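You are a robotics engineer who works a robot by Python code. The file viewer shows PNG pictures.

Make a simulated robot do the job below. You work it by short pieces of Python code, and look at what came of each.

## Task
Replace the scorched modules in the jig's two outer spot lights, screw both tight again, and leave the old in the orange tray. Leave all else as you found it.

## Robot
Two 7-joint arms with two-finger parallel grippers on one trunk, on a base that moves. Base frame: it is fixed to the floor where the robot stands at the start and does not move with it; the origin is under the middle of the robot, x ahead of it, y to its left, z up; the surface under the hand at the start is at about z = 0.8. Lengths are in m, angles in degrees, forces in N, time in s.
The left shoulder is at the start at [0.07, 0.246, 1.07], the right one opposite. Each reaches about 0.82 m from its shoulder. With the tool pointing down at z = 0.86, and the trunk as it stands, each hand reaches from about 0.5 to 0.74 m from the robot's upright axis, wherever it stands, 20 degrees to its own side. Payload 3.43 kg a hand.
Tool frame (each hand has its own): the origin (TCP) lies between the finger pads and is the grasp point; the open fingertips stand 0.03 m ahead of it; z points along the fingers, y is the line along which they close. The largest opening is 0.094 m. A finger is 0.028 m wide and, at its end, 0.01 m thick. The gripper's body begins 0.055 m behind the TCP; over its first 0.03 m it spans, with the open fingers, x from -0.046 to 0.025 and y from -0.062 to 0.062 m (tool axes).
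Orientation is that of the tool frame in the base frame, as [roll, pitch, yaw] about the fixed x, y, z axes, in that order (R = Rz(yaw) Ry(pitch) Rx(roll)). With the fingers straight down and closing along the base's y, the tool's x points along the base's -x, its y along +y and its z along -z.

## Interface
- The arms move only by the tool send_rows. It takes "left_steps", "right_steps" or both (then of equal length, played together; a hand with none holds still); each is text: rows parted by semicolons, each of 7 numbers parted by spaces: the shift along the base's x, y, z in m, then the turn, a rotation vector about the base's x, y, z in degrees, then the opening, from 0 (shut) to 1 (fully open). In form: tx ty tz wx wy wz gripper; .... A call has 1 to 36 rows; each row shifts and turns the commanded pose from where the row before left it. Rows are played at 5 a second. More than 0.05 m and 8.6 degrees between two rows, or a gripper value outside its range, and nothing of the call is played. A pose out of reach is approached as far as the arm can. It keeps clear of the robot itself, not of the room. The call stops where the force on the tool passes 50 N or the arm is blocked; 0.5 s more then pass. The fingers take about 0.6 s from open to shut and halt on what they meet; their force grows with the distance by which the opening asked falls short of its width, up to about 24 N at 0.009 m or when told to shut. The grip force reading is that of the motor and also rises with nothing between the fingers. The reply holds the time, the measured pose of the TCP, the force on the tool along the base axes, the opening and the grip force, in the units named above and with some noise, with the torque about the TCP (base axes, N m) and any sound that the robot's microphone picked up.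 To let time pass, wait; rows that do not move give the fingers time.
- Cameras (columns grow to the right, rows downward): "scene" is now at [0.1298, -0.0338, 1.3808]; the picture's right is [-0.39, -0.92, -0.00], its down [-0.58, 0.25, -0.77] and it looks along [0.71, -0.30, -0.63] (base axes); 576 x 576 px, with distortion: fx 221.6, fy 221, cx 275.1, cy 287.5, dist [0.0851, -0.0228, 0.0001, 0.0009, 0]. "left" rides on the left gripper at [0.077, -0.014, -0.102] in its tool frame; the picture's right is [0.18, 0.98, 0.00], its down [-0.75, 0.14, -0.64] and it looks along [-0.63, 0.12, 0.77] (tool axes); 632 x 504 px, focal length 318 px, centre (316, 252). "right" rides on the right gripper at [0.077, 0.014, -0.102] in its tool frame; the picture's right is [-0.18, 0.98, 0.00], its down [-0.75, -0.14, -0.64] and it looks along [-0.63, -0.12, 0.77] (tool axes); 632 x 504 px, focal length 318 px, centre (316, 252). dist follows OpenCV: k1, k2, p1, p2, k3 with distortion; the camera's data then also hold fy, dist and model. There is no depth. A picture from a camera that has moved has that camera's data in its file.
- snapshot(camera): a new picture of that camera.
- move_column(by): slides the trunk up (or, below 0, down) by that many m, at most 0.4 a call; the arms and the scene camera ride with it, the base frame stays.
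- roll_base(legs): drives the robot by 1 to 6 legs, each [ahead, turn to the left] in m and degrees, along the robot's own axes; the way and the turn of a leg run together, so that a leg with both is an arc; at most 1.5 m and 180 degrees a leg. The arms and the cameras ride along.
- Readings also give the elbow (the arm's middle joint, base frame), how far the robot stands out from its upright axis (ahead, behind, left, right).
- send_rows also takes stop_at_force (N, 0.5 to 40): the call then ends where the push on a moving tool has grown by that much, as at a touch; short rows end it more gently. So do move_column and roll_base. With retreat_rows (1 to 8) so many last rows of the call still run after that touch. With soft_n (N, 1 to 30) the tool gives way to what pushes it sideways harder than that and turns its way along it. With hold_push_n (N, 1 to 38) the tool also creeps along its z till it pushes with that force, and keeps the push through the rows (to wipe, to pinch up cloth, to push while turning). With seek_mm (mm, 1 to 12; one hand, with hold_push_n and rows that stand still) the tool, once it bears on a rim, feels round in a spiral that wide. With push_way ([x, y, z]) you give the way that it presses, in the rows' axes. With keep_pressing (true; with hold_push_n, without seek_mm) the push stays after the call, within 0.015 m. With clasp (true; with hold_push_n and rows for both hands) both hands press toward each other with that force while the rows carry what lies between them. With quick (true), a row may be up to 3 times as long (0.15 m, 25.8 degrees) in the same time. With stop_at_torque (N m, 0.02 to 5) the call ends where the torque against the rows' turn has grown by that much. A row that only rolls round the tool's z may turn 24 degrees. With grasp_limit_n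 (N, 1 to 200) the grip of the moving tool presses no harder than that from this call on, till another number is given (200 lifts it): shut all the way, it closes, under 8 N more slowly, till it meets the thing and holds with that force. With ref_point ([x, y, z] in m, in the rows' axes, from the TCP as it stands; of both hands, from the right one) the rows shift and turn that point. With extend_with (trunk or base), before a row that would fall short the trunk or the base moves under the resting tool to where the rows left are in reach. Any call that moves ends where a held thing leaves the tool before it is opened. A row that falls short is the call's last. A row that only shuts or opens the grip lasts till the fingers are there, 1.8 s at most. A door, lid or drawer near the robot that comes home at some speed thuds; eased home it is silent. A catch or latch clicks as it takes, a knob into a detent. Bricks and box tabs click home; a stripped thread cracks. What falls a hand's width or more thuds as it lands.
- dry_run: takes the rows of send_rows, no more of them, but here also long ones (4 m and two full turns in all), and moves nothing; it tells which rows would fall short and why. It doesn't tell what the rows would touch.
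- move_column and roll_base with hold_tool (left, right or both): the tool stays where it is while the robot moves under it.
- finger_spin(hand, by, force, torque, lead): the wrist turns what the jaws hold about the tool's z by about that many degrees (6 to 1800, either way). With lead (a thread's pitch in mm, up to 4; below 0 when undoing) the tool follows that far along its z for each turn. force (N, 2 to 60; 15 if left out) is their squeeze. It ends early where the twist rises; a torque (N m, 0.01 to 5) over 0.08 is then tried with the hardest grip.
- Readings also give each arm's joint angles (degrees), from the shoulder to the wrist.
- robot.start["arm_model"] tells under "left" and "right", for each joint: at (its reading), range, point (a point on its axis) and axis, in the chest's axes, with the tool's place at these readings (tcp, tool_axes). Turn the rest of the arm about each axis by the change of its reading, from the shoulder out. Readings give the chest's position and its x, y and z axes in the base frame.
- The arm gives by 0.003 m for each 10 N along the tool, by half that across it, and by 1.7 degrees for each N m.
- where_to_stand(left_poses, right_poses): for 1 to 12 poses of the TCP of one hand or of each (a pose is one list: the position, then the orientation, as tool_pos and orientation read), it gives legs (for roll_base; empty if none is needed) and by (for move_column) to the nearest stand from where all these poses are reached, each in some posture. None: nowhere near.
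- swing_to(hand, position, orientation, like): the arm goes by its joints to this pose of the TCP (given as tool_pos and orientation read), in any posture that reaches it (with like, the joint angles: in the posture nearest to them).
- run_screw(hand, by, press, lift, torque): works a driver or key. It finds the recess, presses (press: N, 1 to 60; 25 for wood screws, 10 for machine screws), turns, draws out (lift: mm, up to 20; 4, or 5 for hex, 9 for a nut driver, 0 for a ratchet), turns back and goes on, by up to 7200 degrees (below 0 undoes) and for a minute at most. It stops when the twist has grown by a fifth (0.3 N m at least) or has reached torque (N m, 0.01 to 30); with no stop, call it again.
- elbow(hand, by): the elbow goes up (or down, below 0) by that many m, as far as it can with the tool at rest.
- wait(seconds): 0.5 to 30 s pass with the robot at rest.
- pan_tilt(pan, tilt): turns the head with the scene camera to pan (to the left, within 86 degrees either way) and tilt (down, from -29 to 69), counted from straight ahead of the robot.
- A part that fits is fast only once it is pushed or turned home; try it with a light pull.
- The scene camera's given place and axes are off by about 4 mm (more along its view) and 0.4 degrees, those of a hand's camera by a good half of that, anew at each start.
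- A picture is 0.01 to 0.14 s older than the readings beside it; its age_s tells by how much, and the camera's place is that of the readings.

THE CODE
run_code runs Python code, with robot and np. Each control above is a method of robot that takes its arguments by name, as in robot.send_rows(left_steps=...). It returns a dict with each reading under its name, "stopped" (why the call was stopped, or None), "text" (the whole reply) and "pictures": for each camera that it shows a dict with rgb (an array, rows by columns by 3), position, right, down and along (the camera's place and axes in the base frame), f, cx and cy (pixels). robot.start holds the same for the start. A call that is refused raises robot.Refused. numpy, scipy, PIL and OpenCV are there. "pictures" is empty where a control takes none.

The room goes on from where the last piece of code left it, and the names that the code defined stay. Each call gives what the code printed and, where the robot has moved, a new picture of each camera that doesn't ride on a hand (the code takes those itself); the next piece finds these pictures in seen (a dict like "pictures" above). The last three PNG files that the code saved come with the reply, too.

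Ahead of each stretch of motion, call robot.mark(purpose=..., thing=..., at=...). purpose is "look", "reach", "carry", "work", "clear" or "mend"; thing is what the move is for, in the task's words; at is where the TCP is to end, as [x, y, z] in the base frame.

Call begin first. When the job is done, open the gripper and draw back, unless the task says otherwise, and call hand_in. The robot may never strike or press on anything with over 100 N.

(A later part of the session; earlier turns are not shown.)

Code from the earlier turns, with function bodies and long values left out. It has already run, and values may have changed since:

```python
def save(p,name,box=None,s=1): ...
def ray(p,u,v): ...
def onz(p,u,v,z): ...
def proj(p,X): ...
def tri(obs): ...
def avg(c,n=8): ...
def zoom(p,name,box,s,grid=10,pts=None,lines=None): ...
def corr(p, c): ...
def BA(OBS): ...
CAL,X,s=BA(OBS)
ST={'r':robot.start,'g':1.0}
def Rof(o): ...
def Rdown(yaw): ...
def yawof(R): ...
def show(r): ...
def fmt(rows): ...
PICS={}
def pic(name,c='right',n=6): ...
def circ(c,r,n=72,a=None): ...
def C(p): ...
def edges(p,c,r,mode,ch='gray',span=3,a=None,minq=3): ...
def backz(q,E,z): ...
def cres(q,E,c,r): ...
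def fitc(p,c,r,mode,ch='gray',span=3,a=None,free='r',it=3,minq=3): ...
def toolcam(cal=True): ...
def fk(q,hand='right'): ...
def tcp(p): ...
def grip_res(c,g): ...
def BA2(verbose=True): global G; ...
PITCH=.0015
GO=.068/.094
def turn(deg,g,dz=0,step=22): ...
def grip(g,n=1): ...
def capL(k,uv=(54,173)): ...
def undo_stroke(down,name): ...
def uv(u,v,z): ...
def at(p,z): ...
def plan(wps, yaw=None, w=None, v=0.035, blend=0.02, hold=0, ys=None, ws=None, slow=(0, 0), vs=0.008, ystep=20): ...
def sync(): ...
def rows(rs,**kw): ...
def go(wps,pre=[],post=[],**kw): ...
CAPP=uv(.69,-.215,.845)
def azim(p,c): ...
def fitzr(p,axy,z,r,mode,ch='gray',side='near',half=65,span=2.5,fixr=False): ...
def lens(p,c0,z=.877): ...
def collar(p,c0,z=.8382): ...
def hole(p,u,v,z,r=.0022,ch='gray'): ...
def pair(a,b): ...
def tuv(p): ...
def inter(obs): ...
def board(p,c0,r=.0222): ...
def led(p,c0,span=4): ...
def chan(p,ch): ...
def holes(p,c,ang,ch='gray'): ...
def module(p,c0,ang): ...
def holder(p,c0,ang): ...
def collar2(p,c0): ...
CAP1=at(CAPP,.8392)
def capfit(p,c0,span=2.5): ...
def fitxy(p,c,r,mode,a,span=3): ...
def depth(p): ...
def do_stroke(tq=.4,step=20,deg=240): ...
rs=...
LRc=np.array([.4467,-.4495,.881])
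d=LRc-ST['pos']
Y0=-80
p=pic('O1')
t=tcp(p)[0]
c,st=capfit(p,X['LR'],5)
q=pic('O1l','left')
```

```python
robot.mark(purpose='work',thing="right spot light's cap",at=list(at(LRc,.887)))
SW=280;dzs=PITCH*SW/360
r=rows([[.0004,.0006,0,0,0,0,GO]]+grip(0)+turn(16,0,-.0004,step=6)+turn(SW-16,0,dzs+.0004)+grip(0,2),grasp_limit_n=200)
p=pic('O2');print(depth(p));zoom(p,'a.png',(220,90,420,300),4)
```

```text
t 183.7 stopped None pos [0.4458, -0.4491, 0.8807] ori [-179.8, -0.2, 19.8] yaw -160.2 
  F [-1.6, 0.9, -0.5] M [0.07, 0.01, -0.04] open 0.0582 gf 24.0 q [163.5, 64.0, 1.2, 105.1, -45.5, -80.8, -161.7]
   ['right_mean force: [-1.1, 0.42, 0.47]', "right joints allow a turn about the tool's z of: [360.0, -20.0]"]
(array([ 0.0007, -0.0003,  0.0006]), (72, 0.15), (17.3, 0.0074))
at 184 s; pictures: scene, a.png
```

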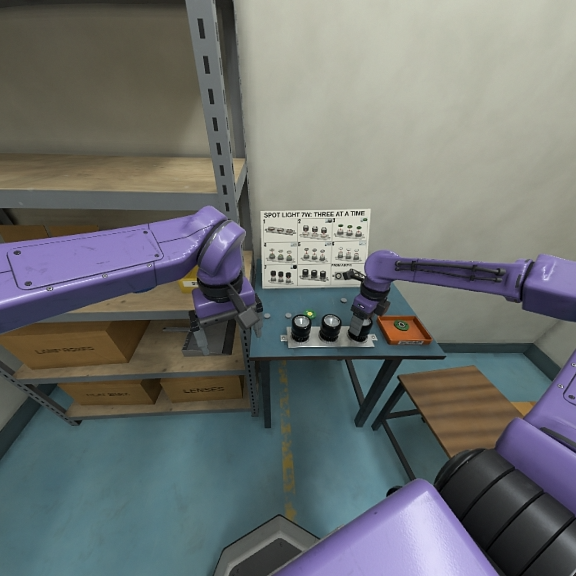

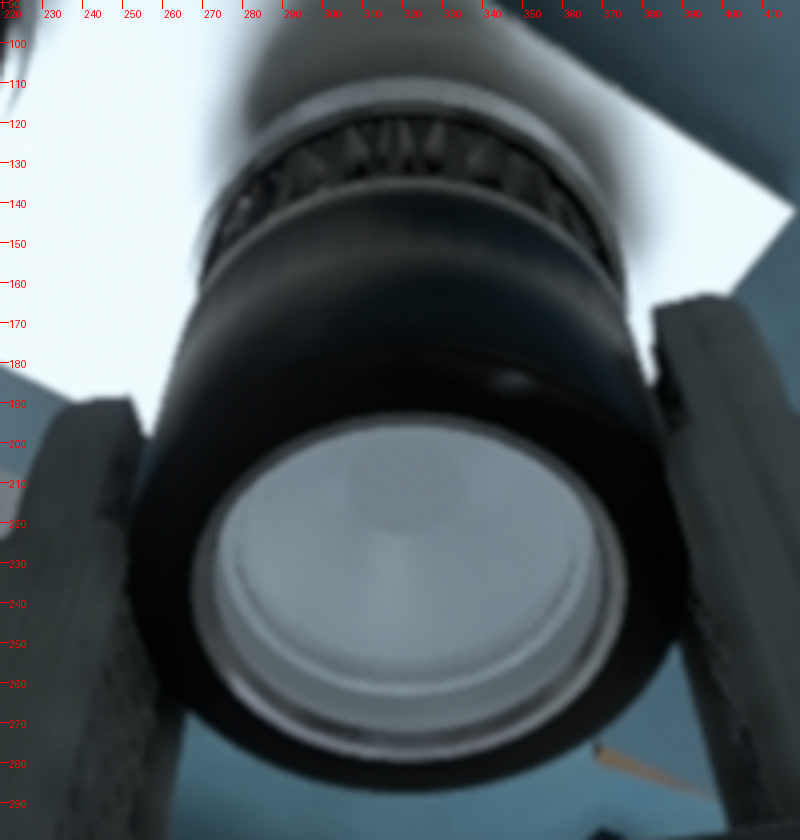

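```python
print(ST['r']['right_elbow'],ST['r']['stands out'])
for i in range(3):
    last=turn(SW,0,dzs,step=23.5) if i<2 else turn(SW-20,0,dzs,step=24)+turn(20,0,.0009,step=20)+[[0,0,.0012,0,0,0,0]]+grip(0,3)
    r=rows(grip(GO)+turn(-SW,GO,step=23.5)+grip(0)+last,grasp_limit_n=20)
    if r['stopped']:break
p=pic('O3');print(depth(p));zoom(p,'a.png',(220,90,420,300),4)
```

```text
[0.1339, -0.5066, 1.1834] [0.548, 0.272, 0.315, 0.578]
t 190.5 stopped None pos [0.4466, -0.4486, 0.8839] ori [180.0, -0.4, 19.6] yaw -160.4 
  F [-0.2, -0.2, 0.6] M [0.05, 0.05, -0.02] open 0.0586 gf 18.6 q [163.8, 64.6, 1.6, 105.3, -46.0, -81.6, -160.8]
   ["right joints allow a turn about the tool's z of: [360.0, -20.0]"]
t 197.4 stopped None pos [0.4465, -0.4481, 0.8835] ori [-179.9, -0.4, 19.7] yaw -160.3 
  F [-0.5, 0.0, 0.7] M [0.07, 0.08, 0.01] open 0.0583 gf 18.5 q [163.9, 65.2, 1.8, 105.4, -46.2, -82.0, -160.7]
   ["right joints allow a turn about the tool's z of: [360.0, -20.0]"]
t 204.3 stopped None pos [0.4469, -0.4497, 0.8865] ori [-179.9, -0.6, 20.1] yaw -159.9 
  F [0.1, 0.4, -0.6] M [0.02, 0.03, 0.01] open 0.0588 gf 19.5 q [164.4, 65.9, 2.4, 105.4, -46.4, -83.4, -160.2]
   ['right_mean force: [0.21, 0.06, -0.16]', "right joints allow a turn about the tool's z of: [360.0, -20.0]"]
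(array([ 0.0001, -0.0005, -0.0002]), (72, 0.08), (5.8, 0.0134))
at 204 s; pictures: scene, a.png
```

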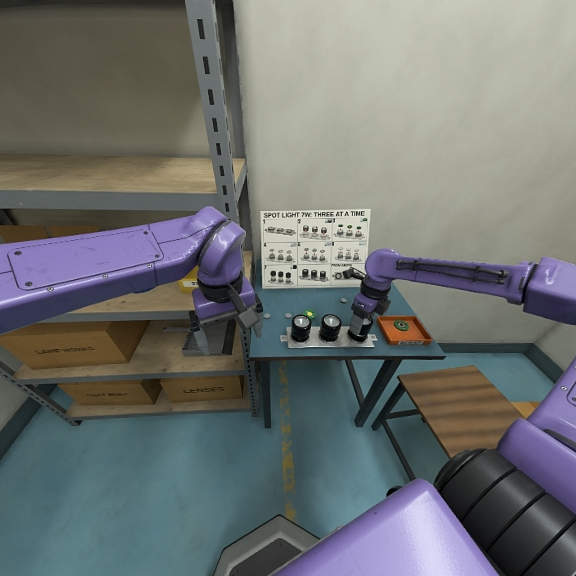

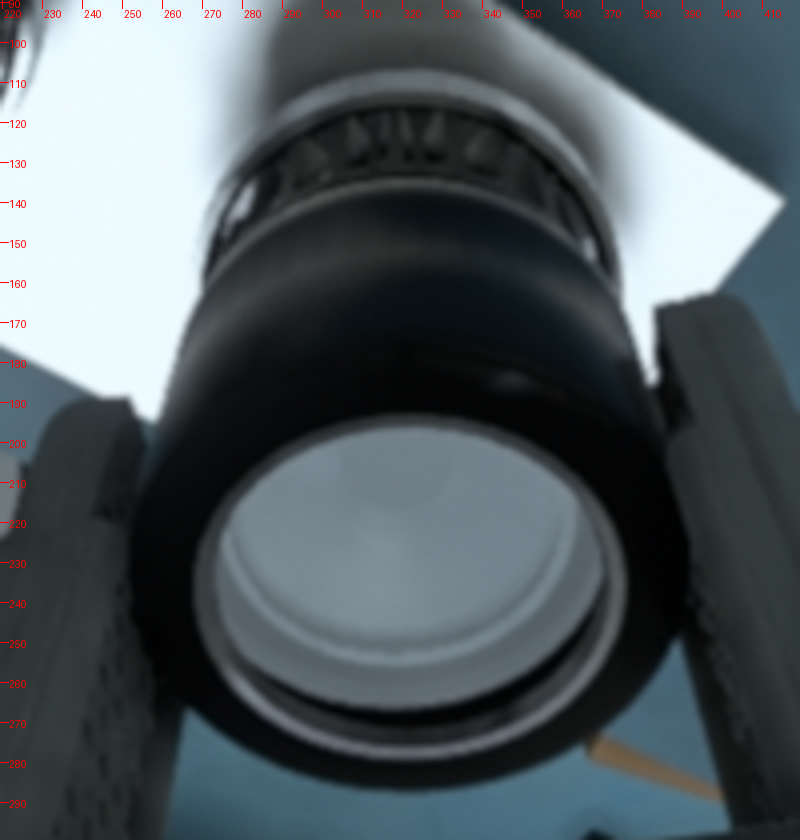

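```python
robot.mark(purpose='carry',thing="right spot light's cap",at=list(CAP1))
s0=ST['pos']+[-.0002,.0006,0];print(ST['pos'],ST['yaw'])
r=go([at(s0,.892),at(s0,.955),at(CAPP,.95),at(CAPP,.844)],yaw=98,ys=(.045,.03),slow=(.04,0),grasp_limit_n=20)
r=rows([[0,0,-.0015,0,0,0,0]]*7,stop_at_force=2.5)
s_=pic('P1s','scene');zoom(s_,'c.png',(300,280,400,355),9)
assert r['stopped'] and r['right_tool_pos'][2]<.842
CAP2=at(CAPP,r['right_tool_pos'][2]);ST['pos']=CAP2.copy();ST['yaw']=98
robot.mark(purpose='clear',thing="right spot light's cap",at=list(at(CAP2,.93)))
rows(grip(.072/.094))
robot.mark(purpose='reach',thing="right spot light's reflector and lens",at=list(at(LRc,.8945)))
LRc=np.array([.447,-.4487,.881])
r=go([at(CAP2,.94),at(LRc,.94),at(LRc,.8945)],yaw=-21.4,ys=(.05,.02),w=.064,hold=2,slow=(0,.02),blend=.025)
p=pic('P2');t=tcp(p)[0];c,rr,E,st=lens(p,X['LR']);print(c-t,rr,st,collar(p,X['LR'])[0]-t,t)
zoom(p,'a.png',(210,90,430,290),5,pts=E)
```

```text
[ 0.4471 -0.4489  0.8878] 199.99999999999994
t 208.8 stopped None pos [0.5631, -0.4537, 0.8425] ori [-179.9, -0.3, -82.0] yaw 98.0 
  F [0.0, -0.4, 0.0] M [-0.01, 0.03, -0.01] open 0.0588 gf 18.7 q [127.5, 41.8, 15.7, 73.7, -25.3, -70.4, -77.9]
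   ["right joints allow a turn about the tool's z of: [290.0, -110.0]"]
t 210.3 stopped stopped in row 5 (right hand): the force on the tool changed by as much as was asked; the commanded pose now lies on the row's line, as far along as the tool got pos [0.5636, -0.4526, 0.8411] ori [-179.9, -0.3, -82.0] yaw 98.0 
  F [-0.2, 0.1, -0.7] M [0.0, 0.01, -0.01] open 0.0588 gf 18.8 q [127.0, 41.8, 15.7, 73.6, -25.4, -69.9, -78.2]
   ["right joints allow a turn about the tool's z of: [290.0, -110.0]", "stopped in row 5 (right hand): the force on the tool changed by as much as was asked; the commanded pose now lies on the row's line, as far along as the tool got"]
t 210.8 stopped None pos [0.5638, -0.4528, 0.8408] ori [-179.9, -0.3, -82.0] yaw 98.0 
  F [0.0, 0.2, 0.0] M [0.03, 0.02, -0.01] open 0.0726 gf 0.1 q [127.0, 41.8, 15.8, 73.5, -25.4, -69.9, -78.2]
   ['right_mean force: [-0.22, 0.07, -0.01]', "right joints allow a turn about the tool's z of: [290.0, -110.0]"]
t 215.4 stopped None pos [0.4459, -0.4499, 0.8938] ori [-179.8, -0.4, 158.5] yaw -21.5 
  F [-0.3, -0.3, -0.5] M [0.01, 0.02, -0.01] open 0.0637 gf 0.0 q [154.9, 20.9, -20.9, 104.8, 1.5, -52.6, 16.3]
   ['right_mean force: [0.21, -0.26, 0.02]', "right joints allow a turn about the tool's z of: [190.0, -240.0]"]
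[ 0.0008  0.0016 -0.0167] 0.023363085834178992 (43, 0.1) [ 0.      0.0002 -0.0555] [ 0.4466 -0.4495  0.8937]
at 215 s; pictures: scene, c.png, a.png
```

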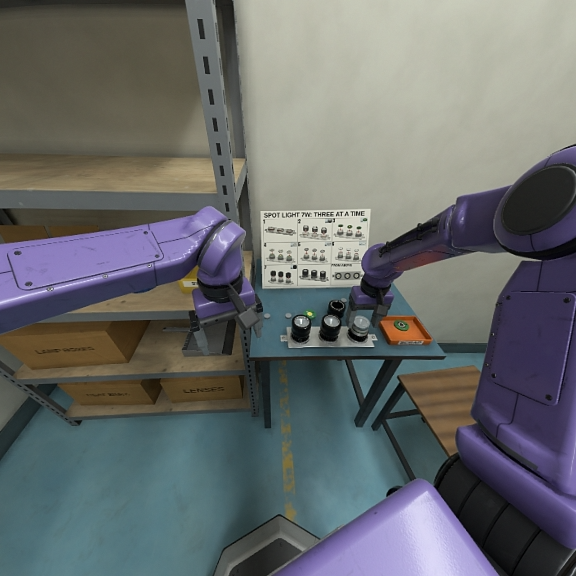

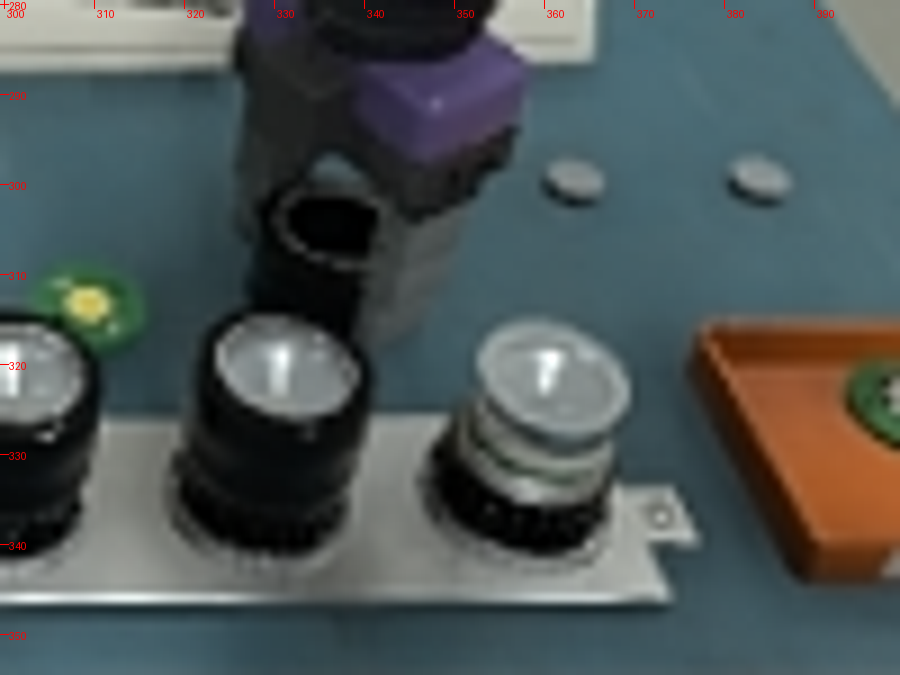

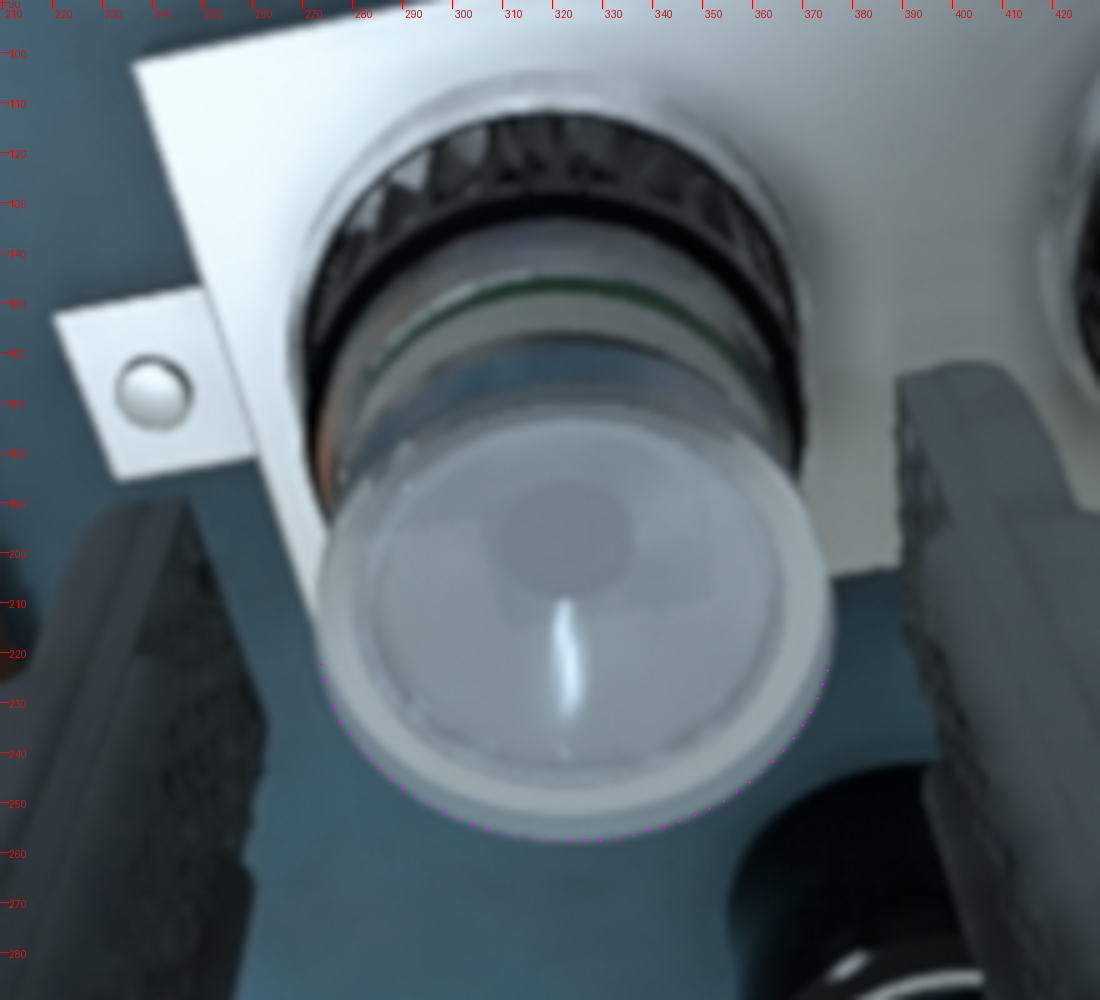

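```python
r=rows([[.0003,.0007,0,0,0,0,.056/.094]]+grip(0,3),grasp_limit_n=7)
REF_R=ST['pos'].copy();RP=uv(.692,-.32,.843)
robot.mark(purpose='carry',thing="right spot light's reflector and lens",at=list(at(RP,.839)))
r=go([at(REF_R,.912)],v=.012,slow=(.008,0),vs=.004)
p=pic('P3');t=tcp(p)[0];c,rr,E,st=lens(p,t,t[2]-.017);print(c-t,rr,st,t)
zoom(p,'a.png',(210,90,430,290),4)
```

```text
t 217.3 stopped None pos [0.446, -0.4496, 0.8937] ori [-179.8, -0.5, 158.5] yaw -21.5 
  F [0.4, -0.2, -0.3] M [0.01, 0.0, -0.01] open 0.0458 gf 7.0 q [154.8, 20.8, -20.9, 104.8, 1.5, -52.7, 16.3]
   ['right_mean force: [-0.47, -0.4, 0.31]', "right joints allow a turn about the tool's z of: [190.0, -240.0]"]
t 218.7 stopped None pos [0.4463, -0.4498, 0.9109] ori [-179.8, -0.5, 158.5] yaw -21.5 
  F [-0.2, 0.2, 0.0] M [-0.01, 0.0, 0.01] open 0.0458 gf 7.0 q [157.1, 20.0, -21.3, 104.6, 2.6, -55.5, 16.9]
   ["right joints allow a turn about the tool's z of: [190.0, -240.0]"]
[-0.0004  0.0006 -0.017 ] 0.02363892208971756 (43, 0.16) [ 0.4458 -0.4488  0.9117]
at 219 s; pictures: scene, a.png
```

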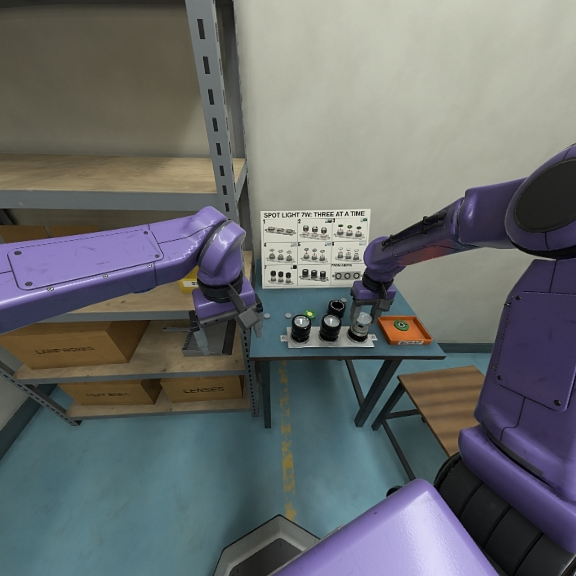

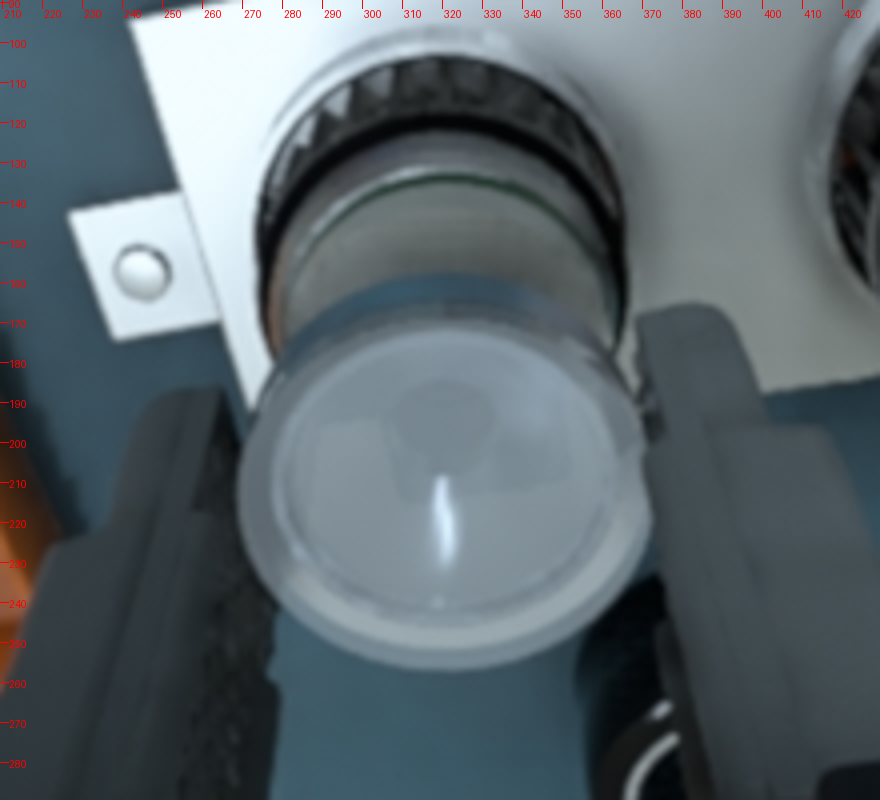

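```python
r=go([at(RP,.915),RP],v=.03,blend=.04)
r=rows([[0,0,-.001,0,0,0,0]]*9,stop_at_force=1.8)
p=pic('Q1');save(p,'b.png',s=1.3)
assert r['stopped'] and .8365<r['right_tool_pos'][2]<.8405
RP2=at(RP,r['right_tool_pos'][2]);ST['pos']=RP2.copy();ST['yaw']=-21.4
robot.mark(purpose='clear',thing="right spot light's reflector and lens",at=list(at(RP2,.9)))
rows(grip(.058/.094))
robot.mark(purpose='reach',thing="right spot light's holder",at=list(at(LRc,.8835)))
r=go([at(RP2,.912),at(LRc,.912),at(LRc,.8835)],hold=2,slow=(.015,.012),blend=.02,v=.03)
p=pic('Q2');b,h=holder(p,at(X['LR'],.8607),69.7);print(collar(p,X['LR'])[0]-tcp(p)[0])
zoom(p,'a.png',(210,90,430,290),5,pts=h[1:])
```

```text
t 221.0 stopped None pos [0.5262, -0.5527, 0.8436] ori [-179.9, -0.6, 158.5] yaw -21.5 
  F [0.0, 0.4, -0.7] M [0.04, 0.0, -0.02] open 0.0458 gf 6.6 q [129.0, 32.7, -13.7, 67.6, 7.2, -65.3, 11.0]
   ["right joints allow a turn about the tool's z of: [180.0, -210.0]"]
t 222.8 stopped stopped in row 6 (right hand): the force on the tool changed by as much as was asked; the commanded pose now lies on the row's line, as far along as the tool got pos [0.5269, -0.5526, 0.838] ori [-179.9, -0.5, 158.5] yaw -21.5 
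  F [-0.6, 0.7, 1.0] M [0.01, -0.03, 0.01] open 0.0458 gf 7.3 q [128.4, 32.8, -13.4, 67.4, 7.2, -64.9, 10.8]
   ["right joints allow a turn about the tool's z of: [180.0, -210.0]", "stopped in row 6 (right hand): the force on the tool changed by as much as was asked; the commanded pose now lies on the row's line, as far along as the tool got"]
t 223.3 stopped None pos [0.5271, -0.5528, 0.8378] ori [-179.9, -0.5, 158.5] yaw -21.5 
  F [0.3, -0.5, -0.3] M [-0.02, 0.01, 0.01] open 0.0578 gf 0.2 q [128.3, 32.9, -13.4, 67.3, 7.3, -64.9, 10.8]
   ['right_mean force: [-0.24, 0.2, -0.06]', "right joints allow a turn about the tool's z of: [180.0, -210.0]"]
t 226.2 stopped None pos [0.4462, -0.4513, 0.8851] ori [-179.9, -0.5, 158.5] yaw -21.5 
  F [-0.8, 0.2, 0.5] M [-0.03, 0.01, 0.01] open 0.0578 gf 0.1 q [153.5, 20.6, -21.2, 104.8, 2.3, -51.2, 14.8]
   ['right_mean force: [0.26, 0.16, -0.46]', "right joints allow a turn about the tool's z of: [190.0, -240.0]"]
bore [ 0.0004  0.002  -0.0246] 0.009168179945314051 (72, 0.11) rim [ 0.0003  0.002  -0.0246] 0.022262454904684627 (62, 0.16) holes [ 0.0002  0.002  -0.0246] 0.03124 70.54 tcp [ 0.4466 -0.4495  0.8853]
[ 0.0006  0.0012 -0.0471]
at 226 s; pictures: scene, b.png, a.png
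```

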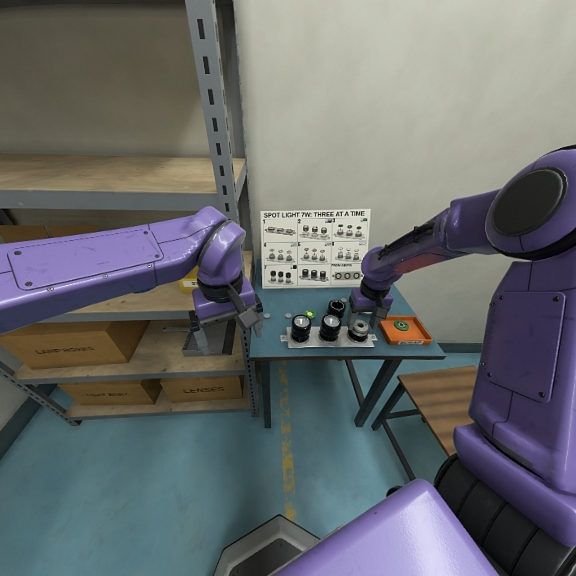

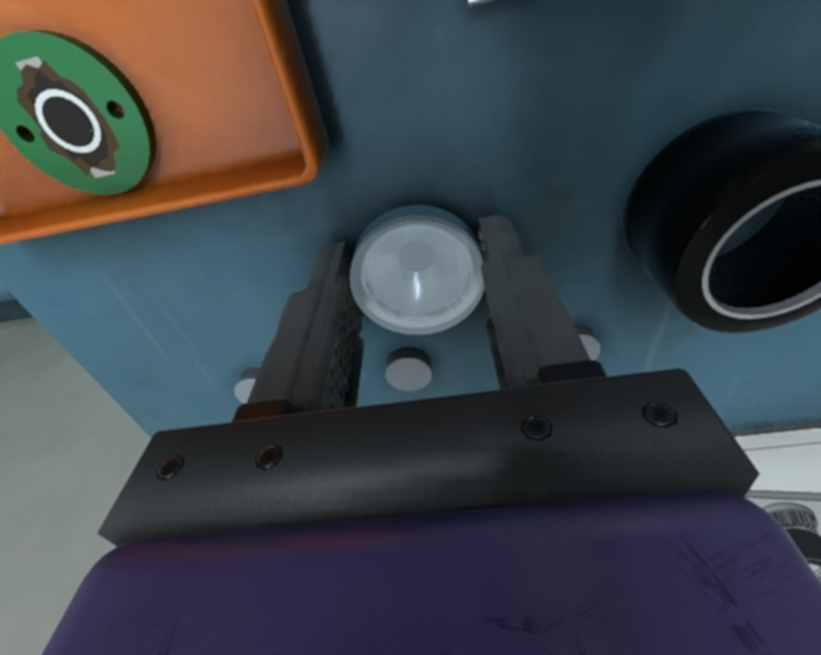

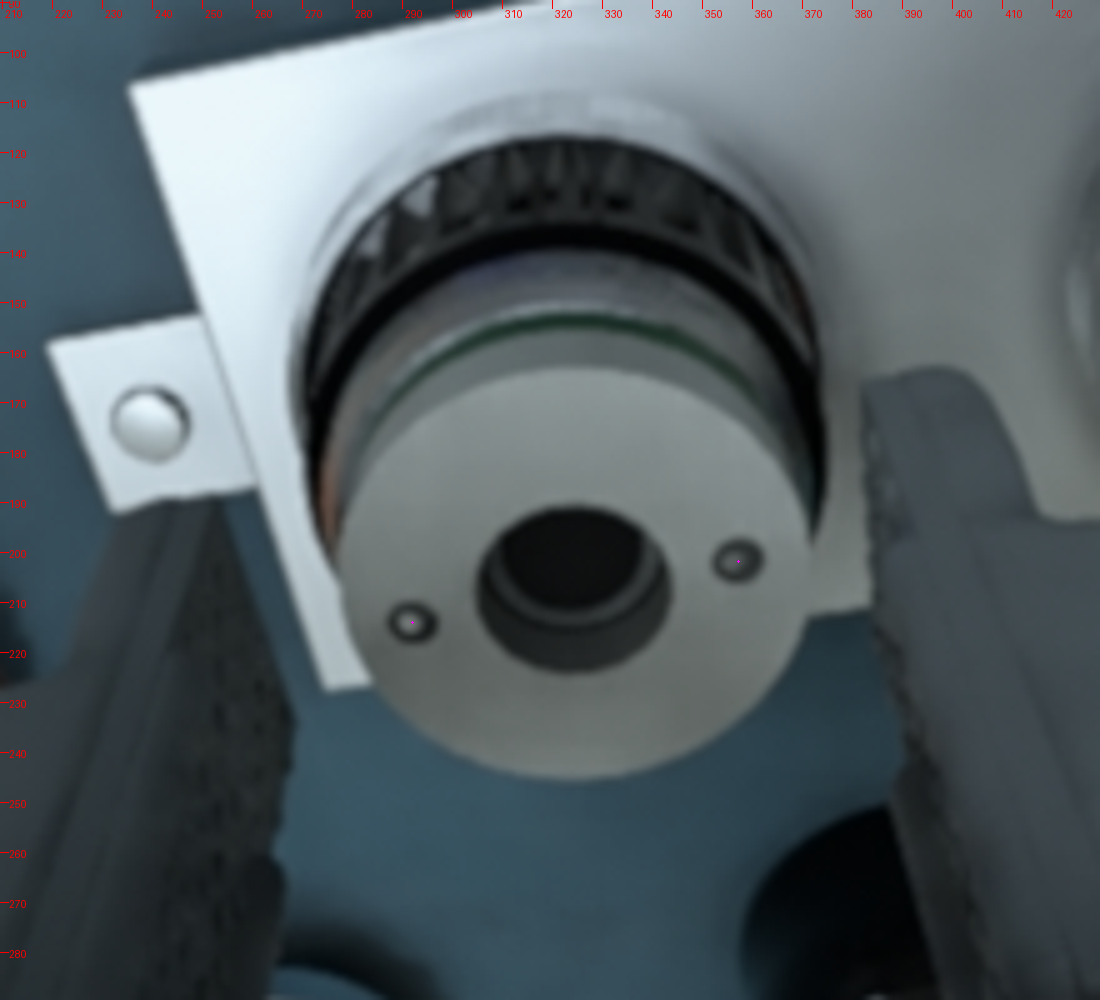

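```python
r=rows([[.0003,.0011,-.0008,0,0,0,.054/.094]]+grip(0,3),grasp_limit_n=8)
HOL_R=ST['pos'].copy();p=pic('Q3');holder(p,at(X['LR'],.8607),70.5)
assert .041<r['right_opening']<.045
HP=at(X['p1']+[.0004,-.0008,0],.843)
robot.mark(purpose='carry',thing="right spot light's holder",at=list(at(HP,.839)))
r=go([at(HOL_R,.908),at(HP,.908),HP],v=.03,blend=.015,slow=(.01,.005),vs=.004,hold=2)
p=pic('Q4');t=tcp(p)[0];b,h=holder(p,t-[0,0,.023],70.5);print(b-X['p1'])
c,rr,E,st=fitc(p,X['p2'],.0109,'fall',span=5,minq=2,free='z');print('p2',c,st,'err',c+X['p1']-X['p2']-b)
save(p,'a.png',s=2);s_=pic('Q4s','scene');zoom(s_,'c.png',(300,280,400,355),9)
```

```text
t 227.9 stopped None pos [0.4471, -0.4486, 0.8846] ori [-180.0, -0.4, 158.4] yaw -21.6 
  F [1.5, -0.8, 0.6] M [0.04, -0.03, -0.04] open 0.0431 gf 6.6 q [153.3, 20.5, -21.1, 104.9, 2.3, -50.8, 14.8]
   ['right_mean force: [1.19, -0.49, 0.68]', "right joints allow a turn about the tool's z of: [190.0, -240.0]"]
bore [-0.0004  0.0006 -0.0234] 0.009223112810891889 (72, 0.11) rim [-0.0004  0.0007 -0.0234] 0.022312643381876992 (60, 0.16) holes [-0.0004  0.0006 -0.0234] 0.03136 70.62 tcp [ 0.4478 -0.4475  0.8841]
t 231.2 stopped None pos [0.6026, -0.5172, 0.8438] ori [-179.9, -0.7, 158.5] yaw -21.5 
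  F [-0.4, 0.8, -0.1] M [-0.01, 0.05, -0.07] open 0.0431 gf 6.4 q [112.9, 27.0, -5.9, 44.7, 17.0, -78.4, 18.6]
   ['right_mean force: [0.05, -0.36, -0.28]', "right joints allow a turn about the tool's z of: [160.0, -210.0]"]
bore [-0.0007  0.0007 -0.023 ] 0.009219124236772267 (72, 0.11) rim [-0.0007  0.0008 -0.023 ] 0.02226884653509356 (64, 0.2) holes [-0.0007  0.0007 -0.023 ] 0.0313 70.74 tcp [ 0.6028 -0.5162  0.8437]
[-0.0005  0.      0.0129]
p2 [ 0.5759 -0.5854  0.8075] (72, 0.12) err [ 0.0017 -0.0007 -0.0132]
at 231 s; pictures: scene, a.png, c.png
```

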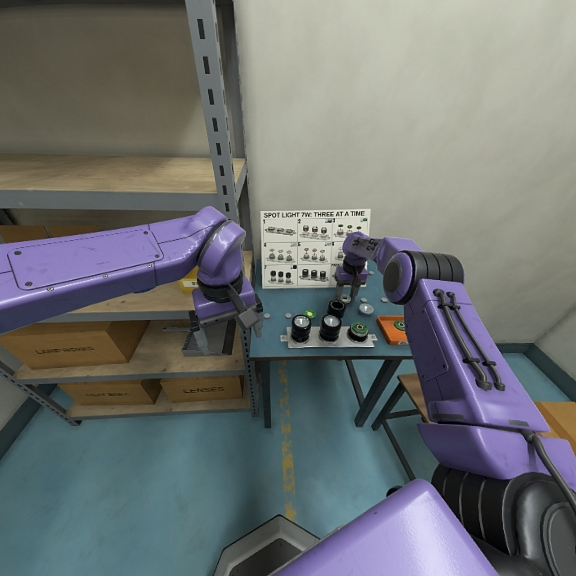

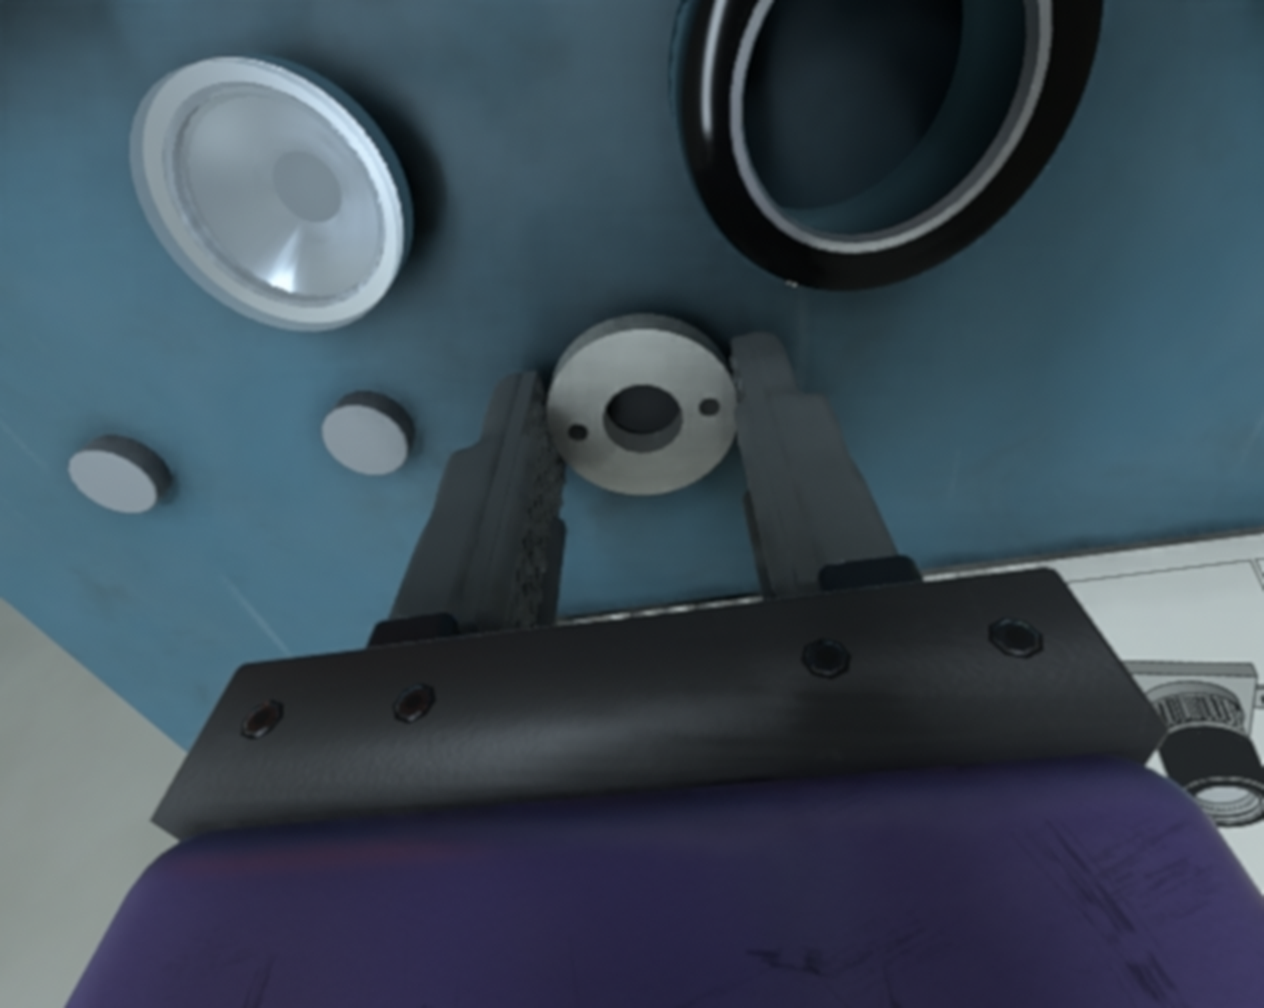

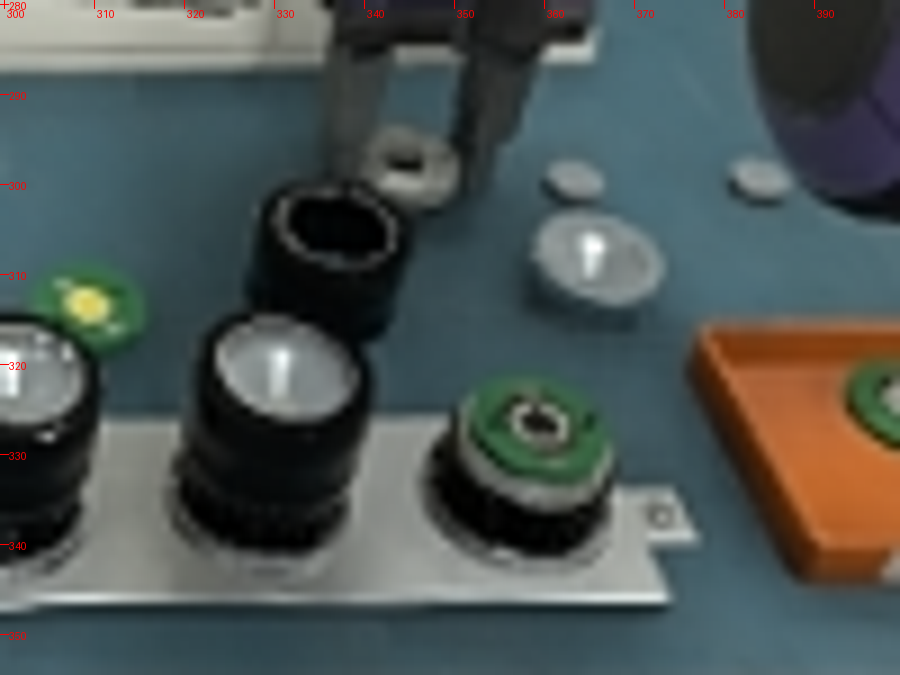

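```python
HP=HP+[.001,-.0002,0]
r=rows([[.001,-.0002,-.001,0,0,0,0]]+[[0,0,-.001,0,0,0,0]]*7,stop_at_force=1.8)
assert r['stopped'] and .837<r['right_tool_pos'][2]<.8415
HP2=at(HP,r['right_tool_pos'][2]);ST['pos']=HP2.copy();ST['yaw']=-21.4
robot.mark(purpose='clear',thing="right spot light's holder",at=list(at(HP2,.9)))
rows(grip(.055/.094))
LRc=np.array([.4471,-.4482,.881])
robot.mark(purpose='reach',thing="right spot light's scorched module",at=list(at(LRc,.879)))
r=go([at(HP2,.908),at(LRc,.908),at(LRc,.8788)],hold=2,slow=(.012,.012),blend=.016,v=.03)
p=pic('R1');t=tcp(p)[0];c2,rr,E2,st=fitc(p,at(X['LR'],.8535),.00779,'ridge',span=5,minq=2,free='z');print(t,c2-t,st,collar2(p,X['LR'])-t)
zoom(p,'a.png',(210,90,430,290),5);s_=pic('R1s','scene');zoom(s_,'c.png',(300,280,400,355),7)
```

```text
t 233.4 stopped stopped in row 8 (right hand): the force on the tool changed by as much as was asked; the commanded pose now lies on the row's line, as far along as the tool got pos [0.6043, -0.5164, 0.8376] ori [-180.0, -0.6, 158.5] yaw -21.5 
  F [0.8, -0.1, 0.7] M [-0.02, -0.03, -0.01] open 0.0431 gf 6.6 q [111.7, 27.0, -5.5, 43.5, 17.2, -78.4, 18.6]
   ["right joints allow a turn about the tool's z of: [160.0, -210.0]", "stopped in row 8 (right hand): the force on the tool changed by as much as was asked; the commanded pose now lies on the row's line, as far along as the tool got"]
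t 233.9 stopped None pos [0.604, -0.5176, 0.839] ori [-180.0, -0.7, 158.5] yaw -21.5 
  F [0.3, 0.1, 0.5] M [0.02, 0.0, 0.0] open 0.0553 gf 0.0 q [112.0, 27.0, -5.6, 44.1, 17.1, -78.1, 18.4]
   ['right_mean force: [-0.03, 0.14, 0.24]', "right joints allow a turn about the tool's z of: [160.0, -210.0]"]
t 237.2 stopped None pos [0.4456, -0.4498, 0.8801] ori [-180.0, -0.6, 158.5] yaw -21.5 
  F [0.3, -0.1, -0.2] M [-0.04, 0.02, 0.0] open 0.0553 gf 0.0 q [152.8, 20.4, -21.2, 104.9, 2.7, -50.4, 14.2]
   ['right_mean force: [0.35, 0.15, -0.02]', "right joints allow a turn about the tool's z of: [190.0, -240.0]"]
[ 0.4454 -0.4482  0.881 ] [-0.0003  0.001  -0.0274] (72, 0.05) [ 0.0001  0.0003 -0.0419]
at 237 s; pictures: scene, a.png, c.png
```

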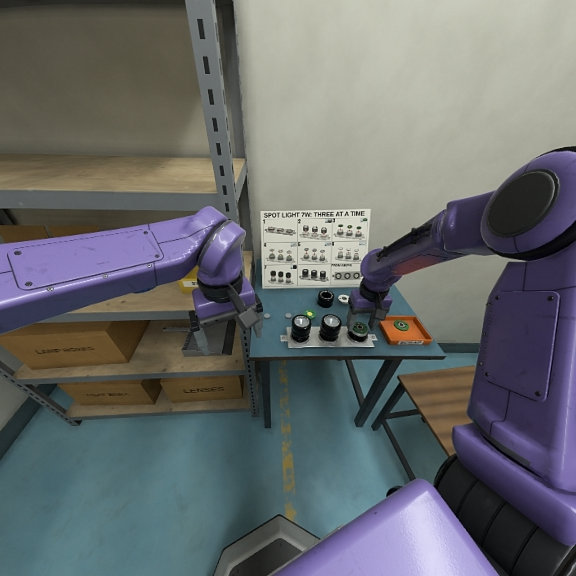

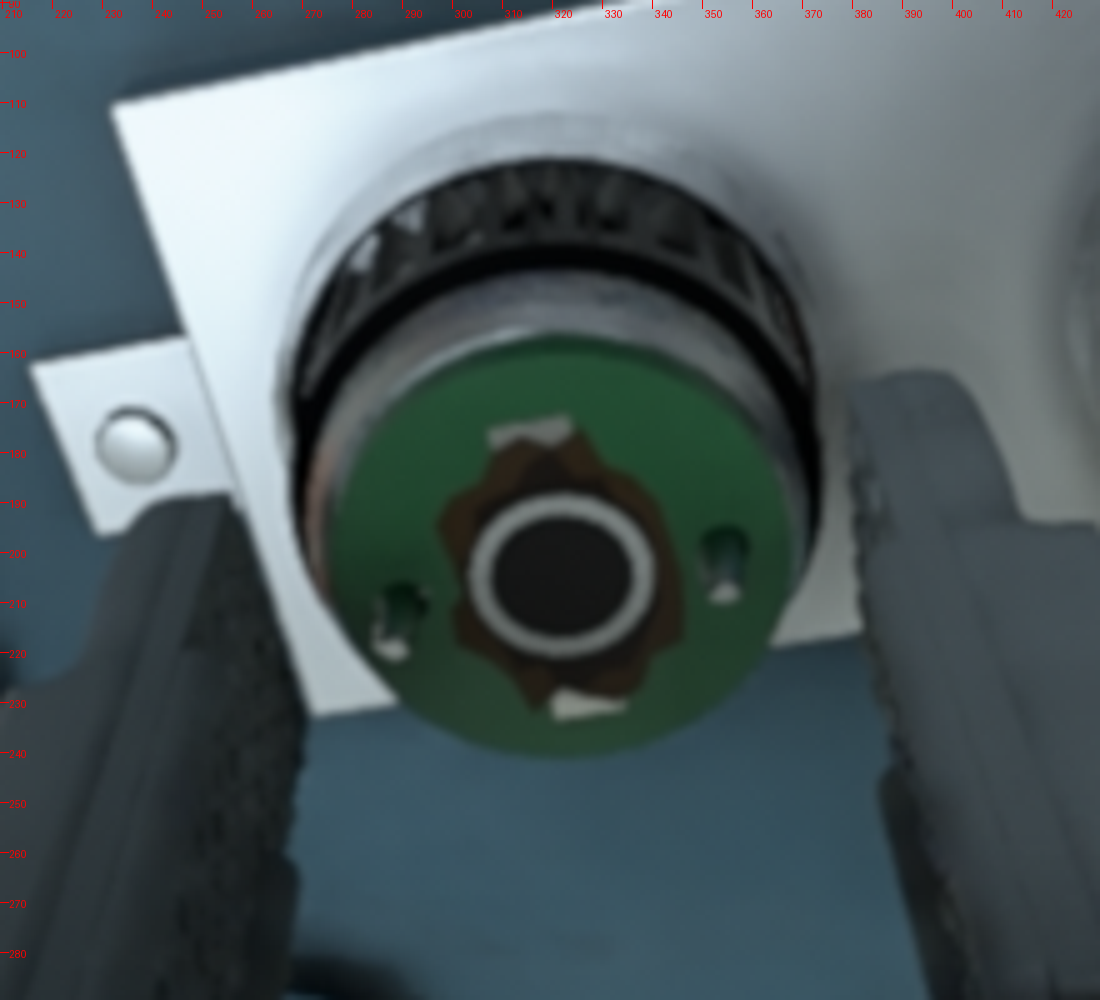

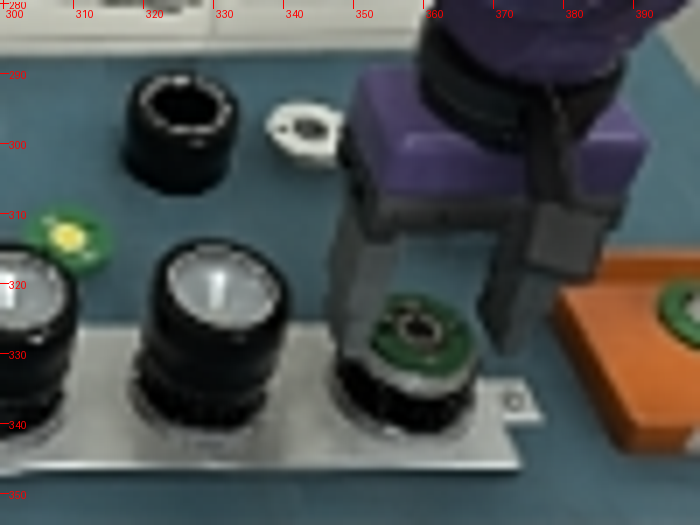

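```python
print(ST['r']['text'][-600:])
Sx=PICS['R1s'];cp=onz(C(Sx),325.7,294.3,.84);print(cp,tuv(cp),'before',tuv(onz(C(PICS['Q4s']),336.5,305,.84)))
save(PICS['R1'],'a.png',s=2);q=pic('R1l','left');zoom(q,'b.png',(0,100,200,300),4);zoom(Sx,'c.png',(255,270,440,360),7)
print(pair(onz(C(PICS['R1']),354.3,208,.8585),onz(C(PICS['R1']),287.5,219.5,.8585)))
```

```text
right_ft_force: [0.3, -0.1, -0.2]
right_mean force: [0.35, 0.15, -0.02]
right_moment: [-0.04, 0.02, 0.0]
right_opening: 0.0553
right_grasp_force: 0.0
right_joint angles: [152.8, 20.4, -21.2, 104.9, 2.7, -50.4, 14.2]
right_elbow: [0.2165, -0.3559, 1.2942]
right joints allow a turn about the tool's z of: [190.0, -240.0]
trunk travel left (down, up): [-0.651, 0.189]
robot x, y, heading: [-0.0025, 0.0035, 0.1]
stands out: [0.503, 0.272, 0.315, 0.503]
chest position: [0.0001, -0.0006, 1.0712]
chest axes: [[1.0, 0.0, -0.0001], [0.0, 1.0, 0.0002], [0.0001, -0.0002, 1.0]]
head pan, tilt: [-22.9, 39.3]
[ 0.6242 -0.4464  0.84  ] [ 0.744  -0.1879  0.84  ] before [ 0.6869 -0.2136  0.84  ]
{'mid': array([ 0.4463, -0.4487,  0.8585]), 'd': np.float64(0.03192), 'ang': np.float64(69.64)}
at 237 s; pictures: a.png, b.png, c.png
```

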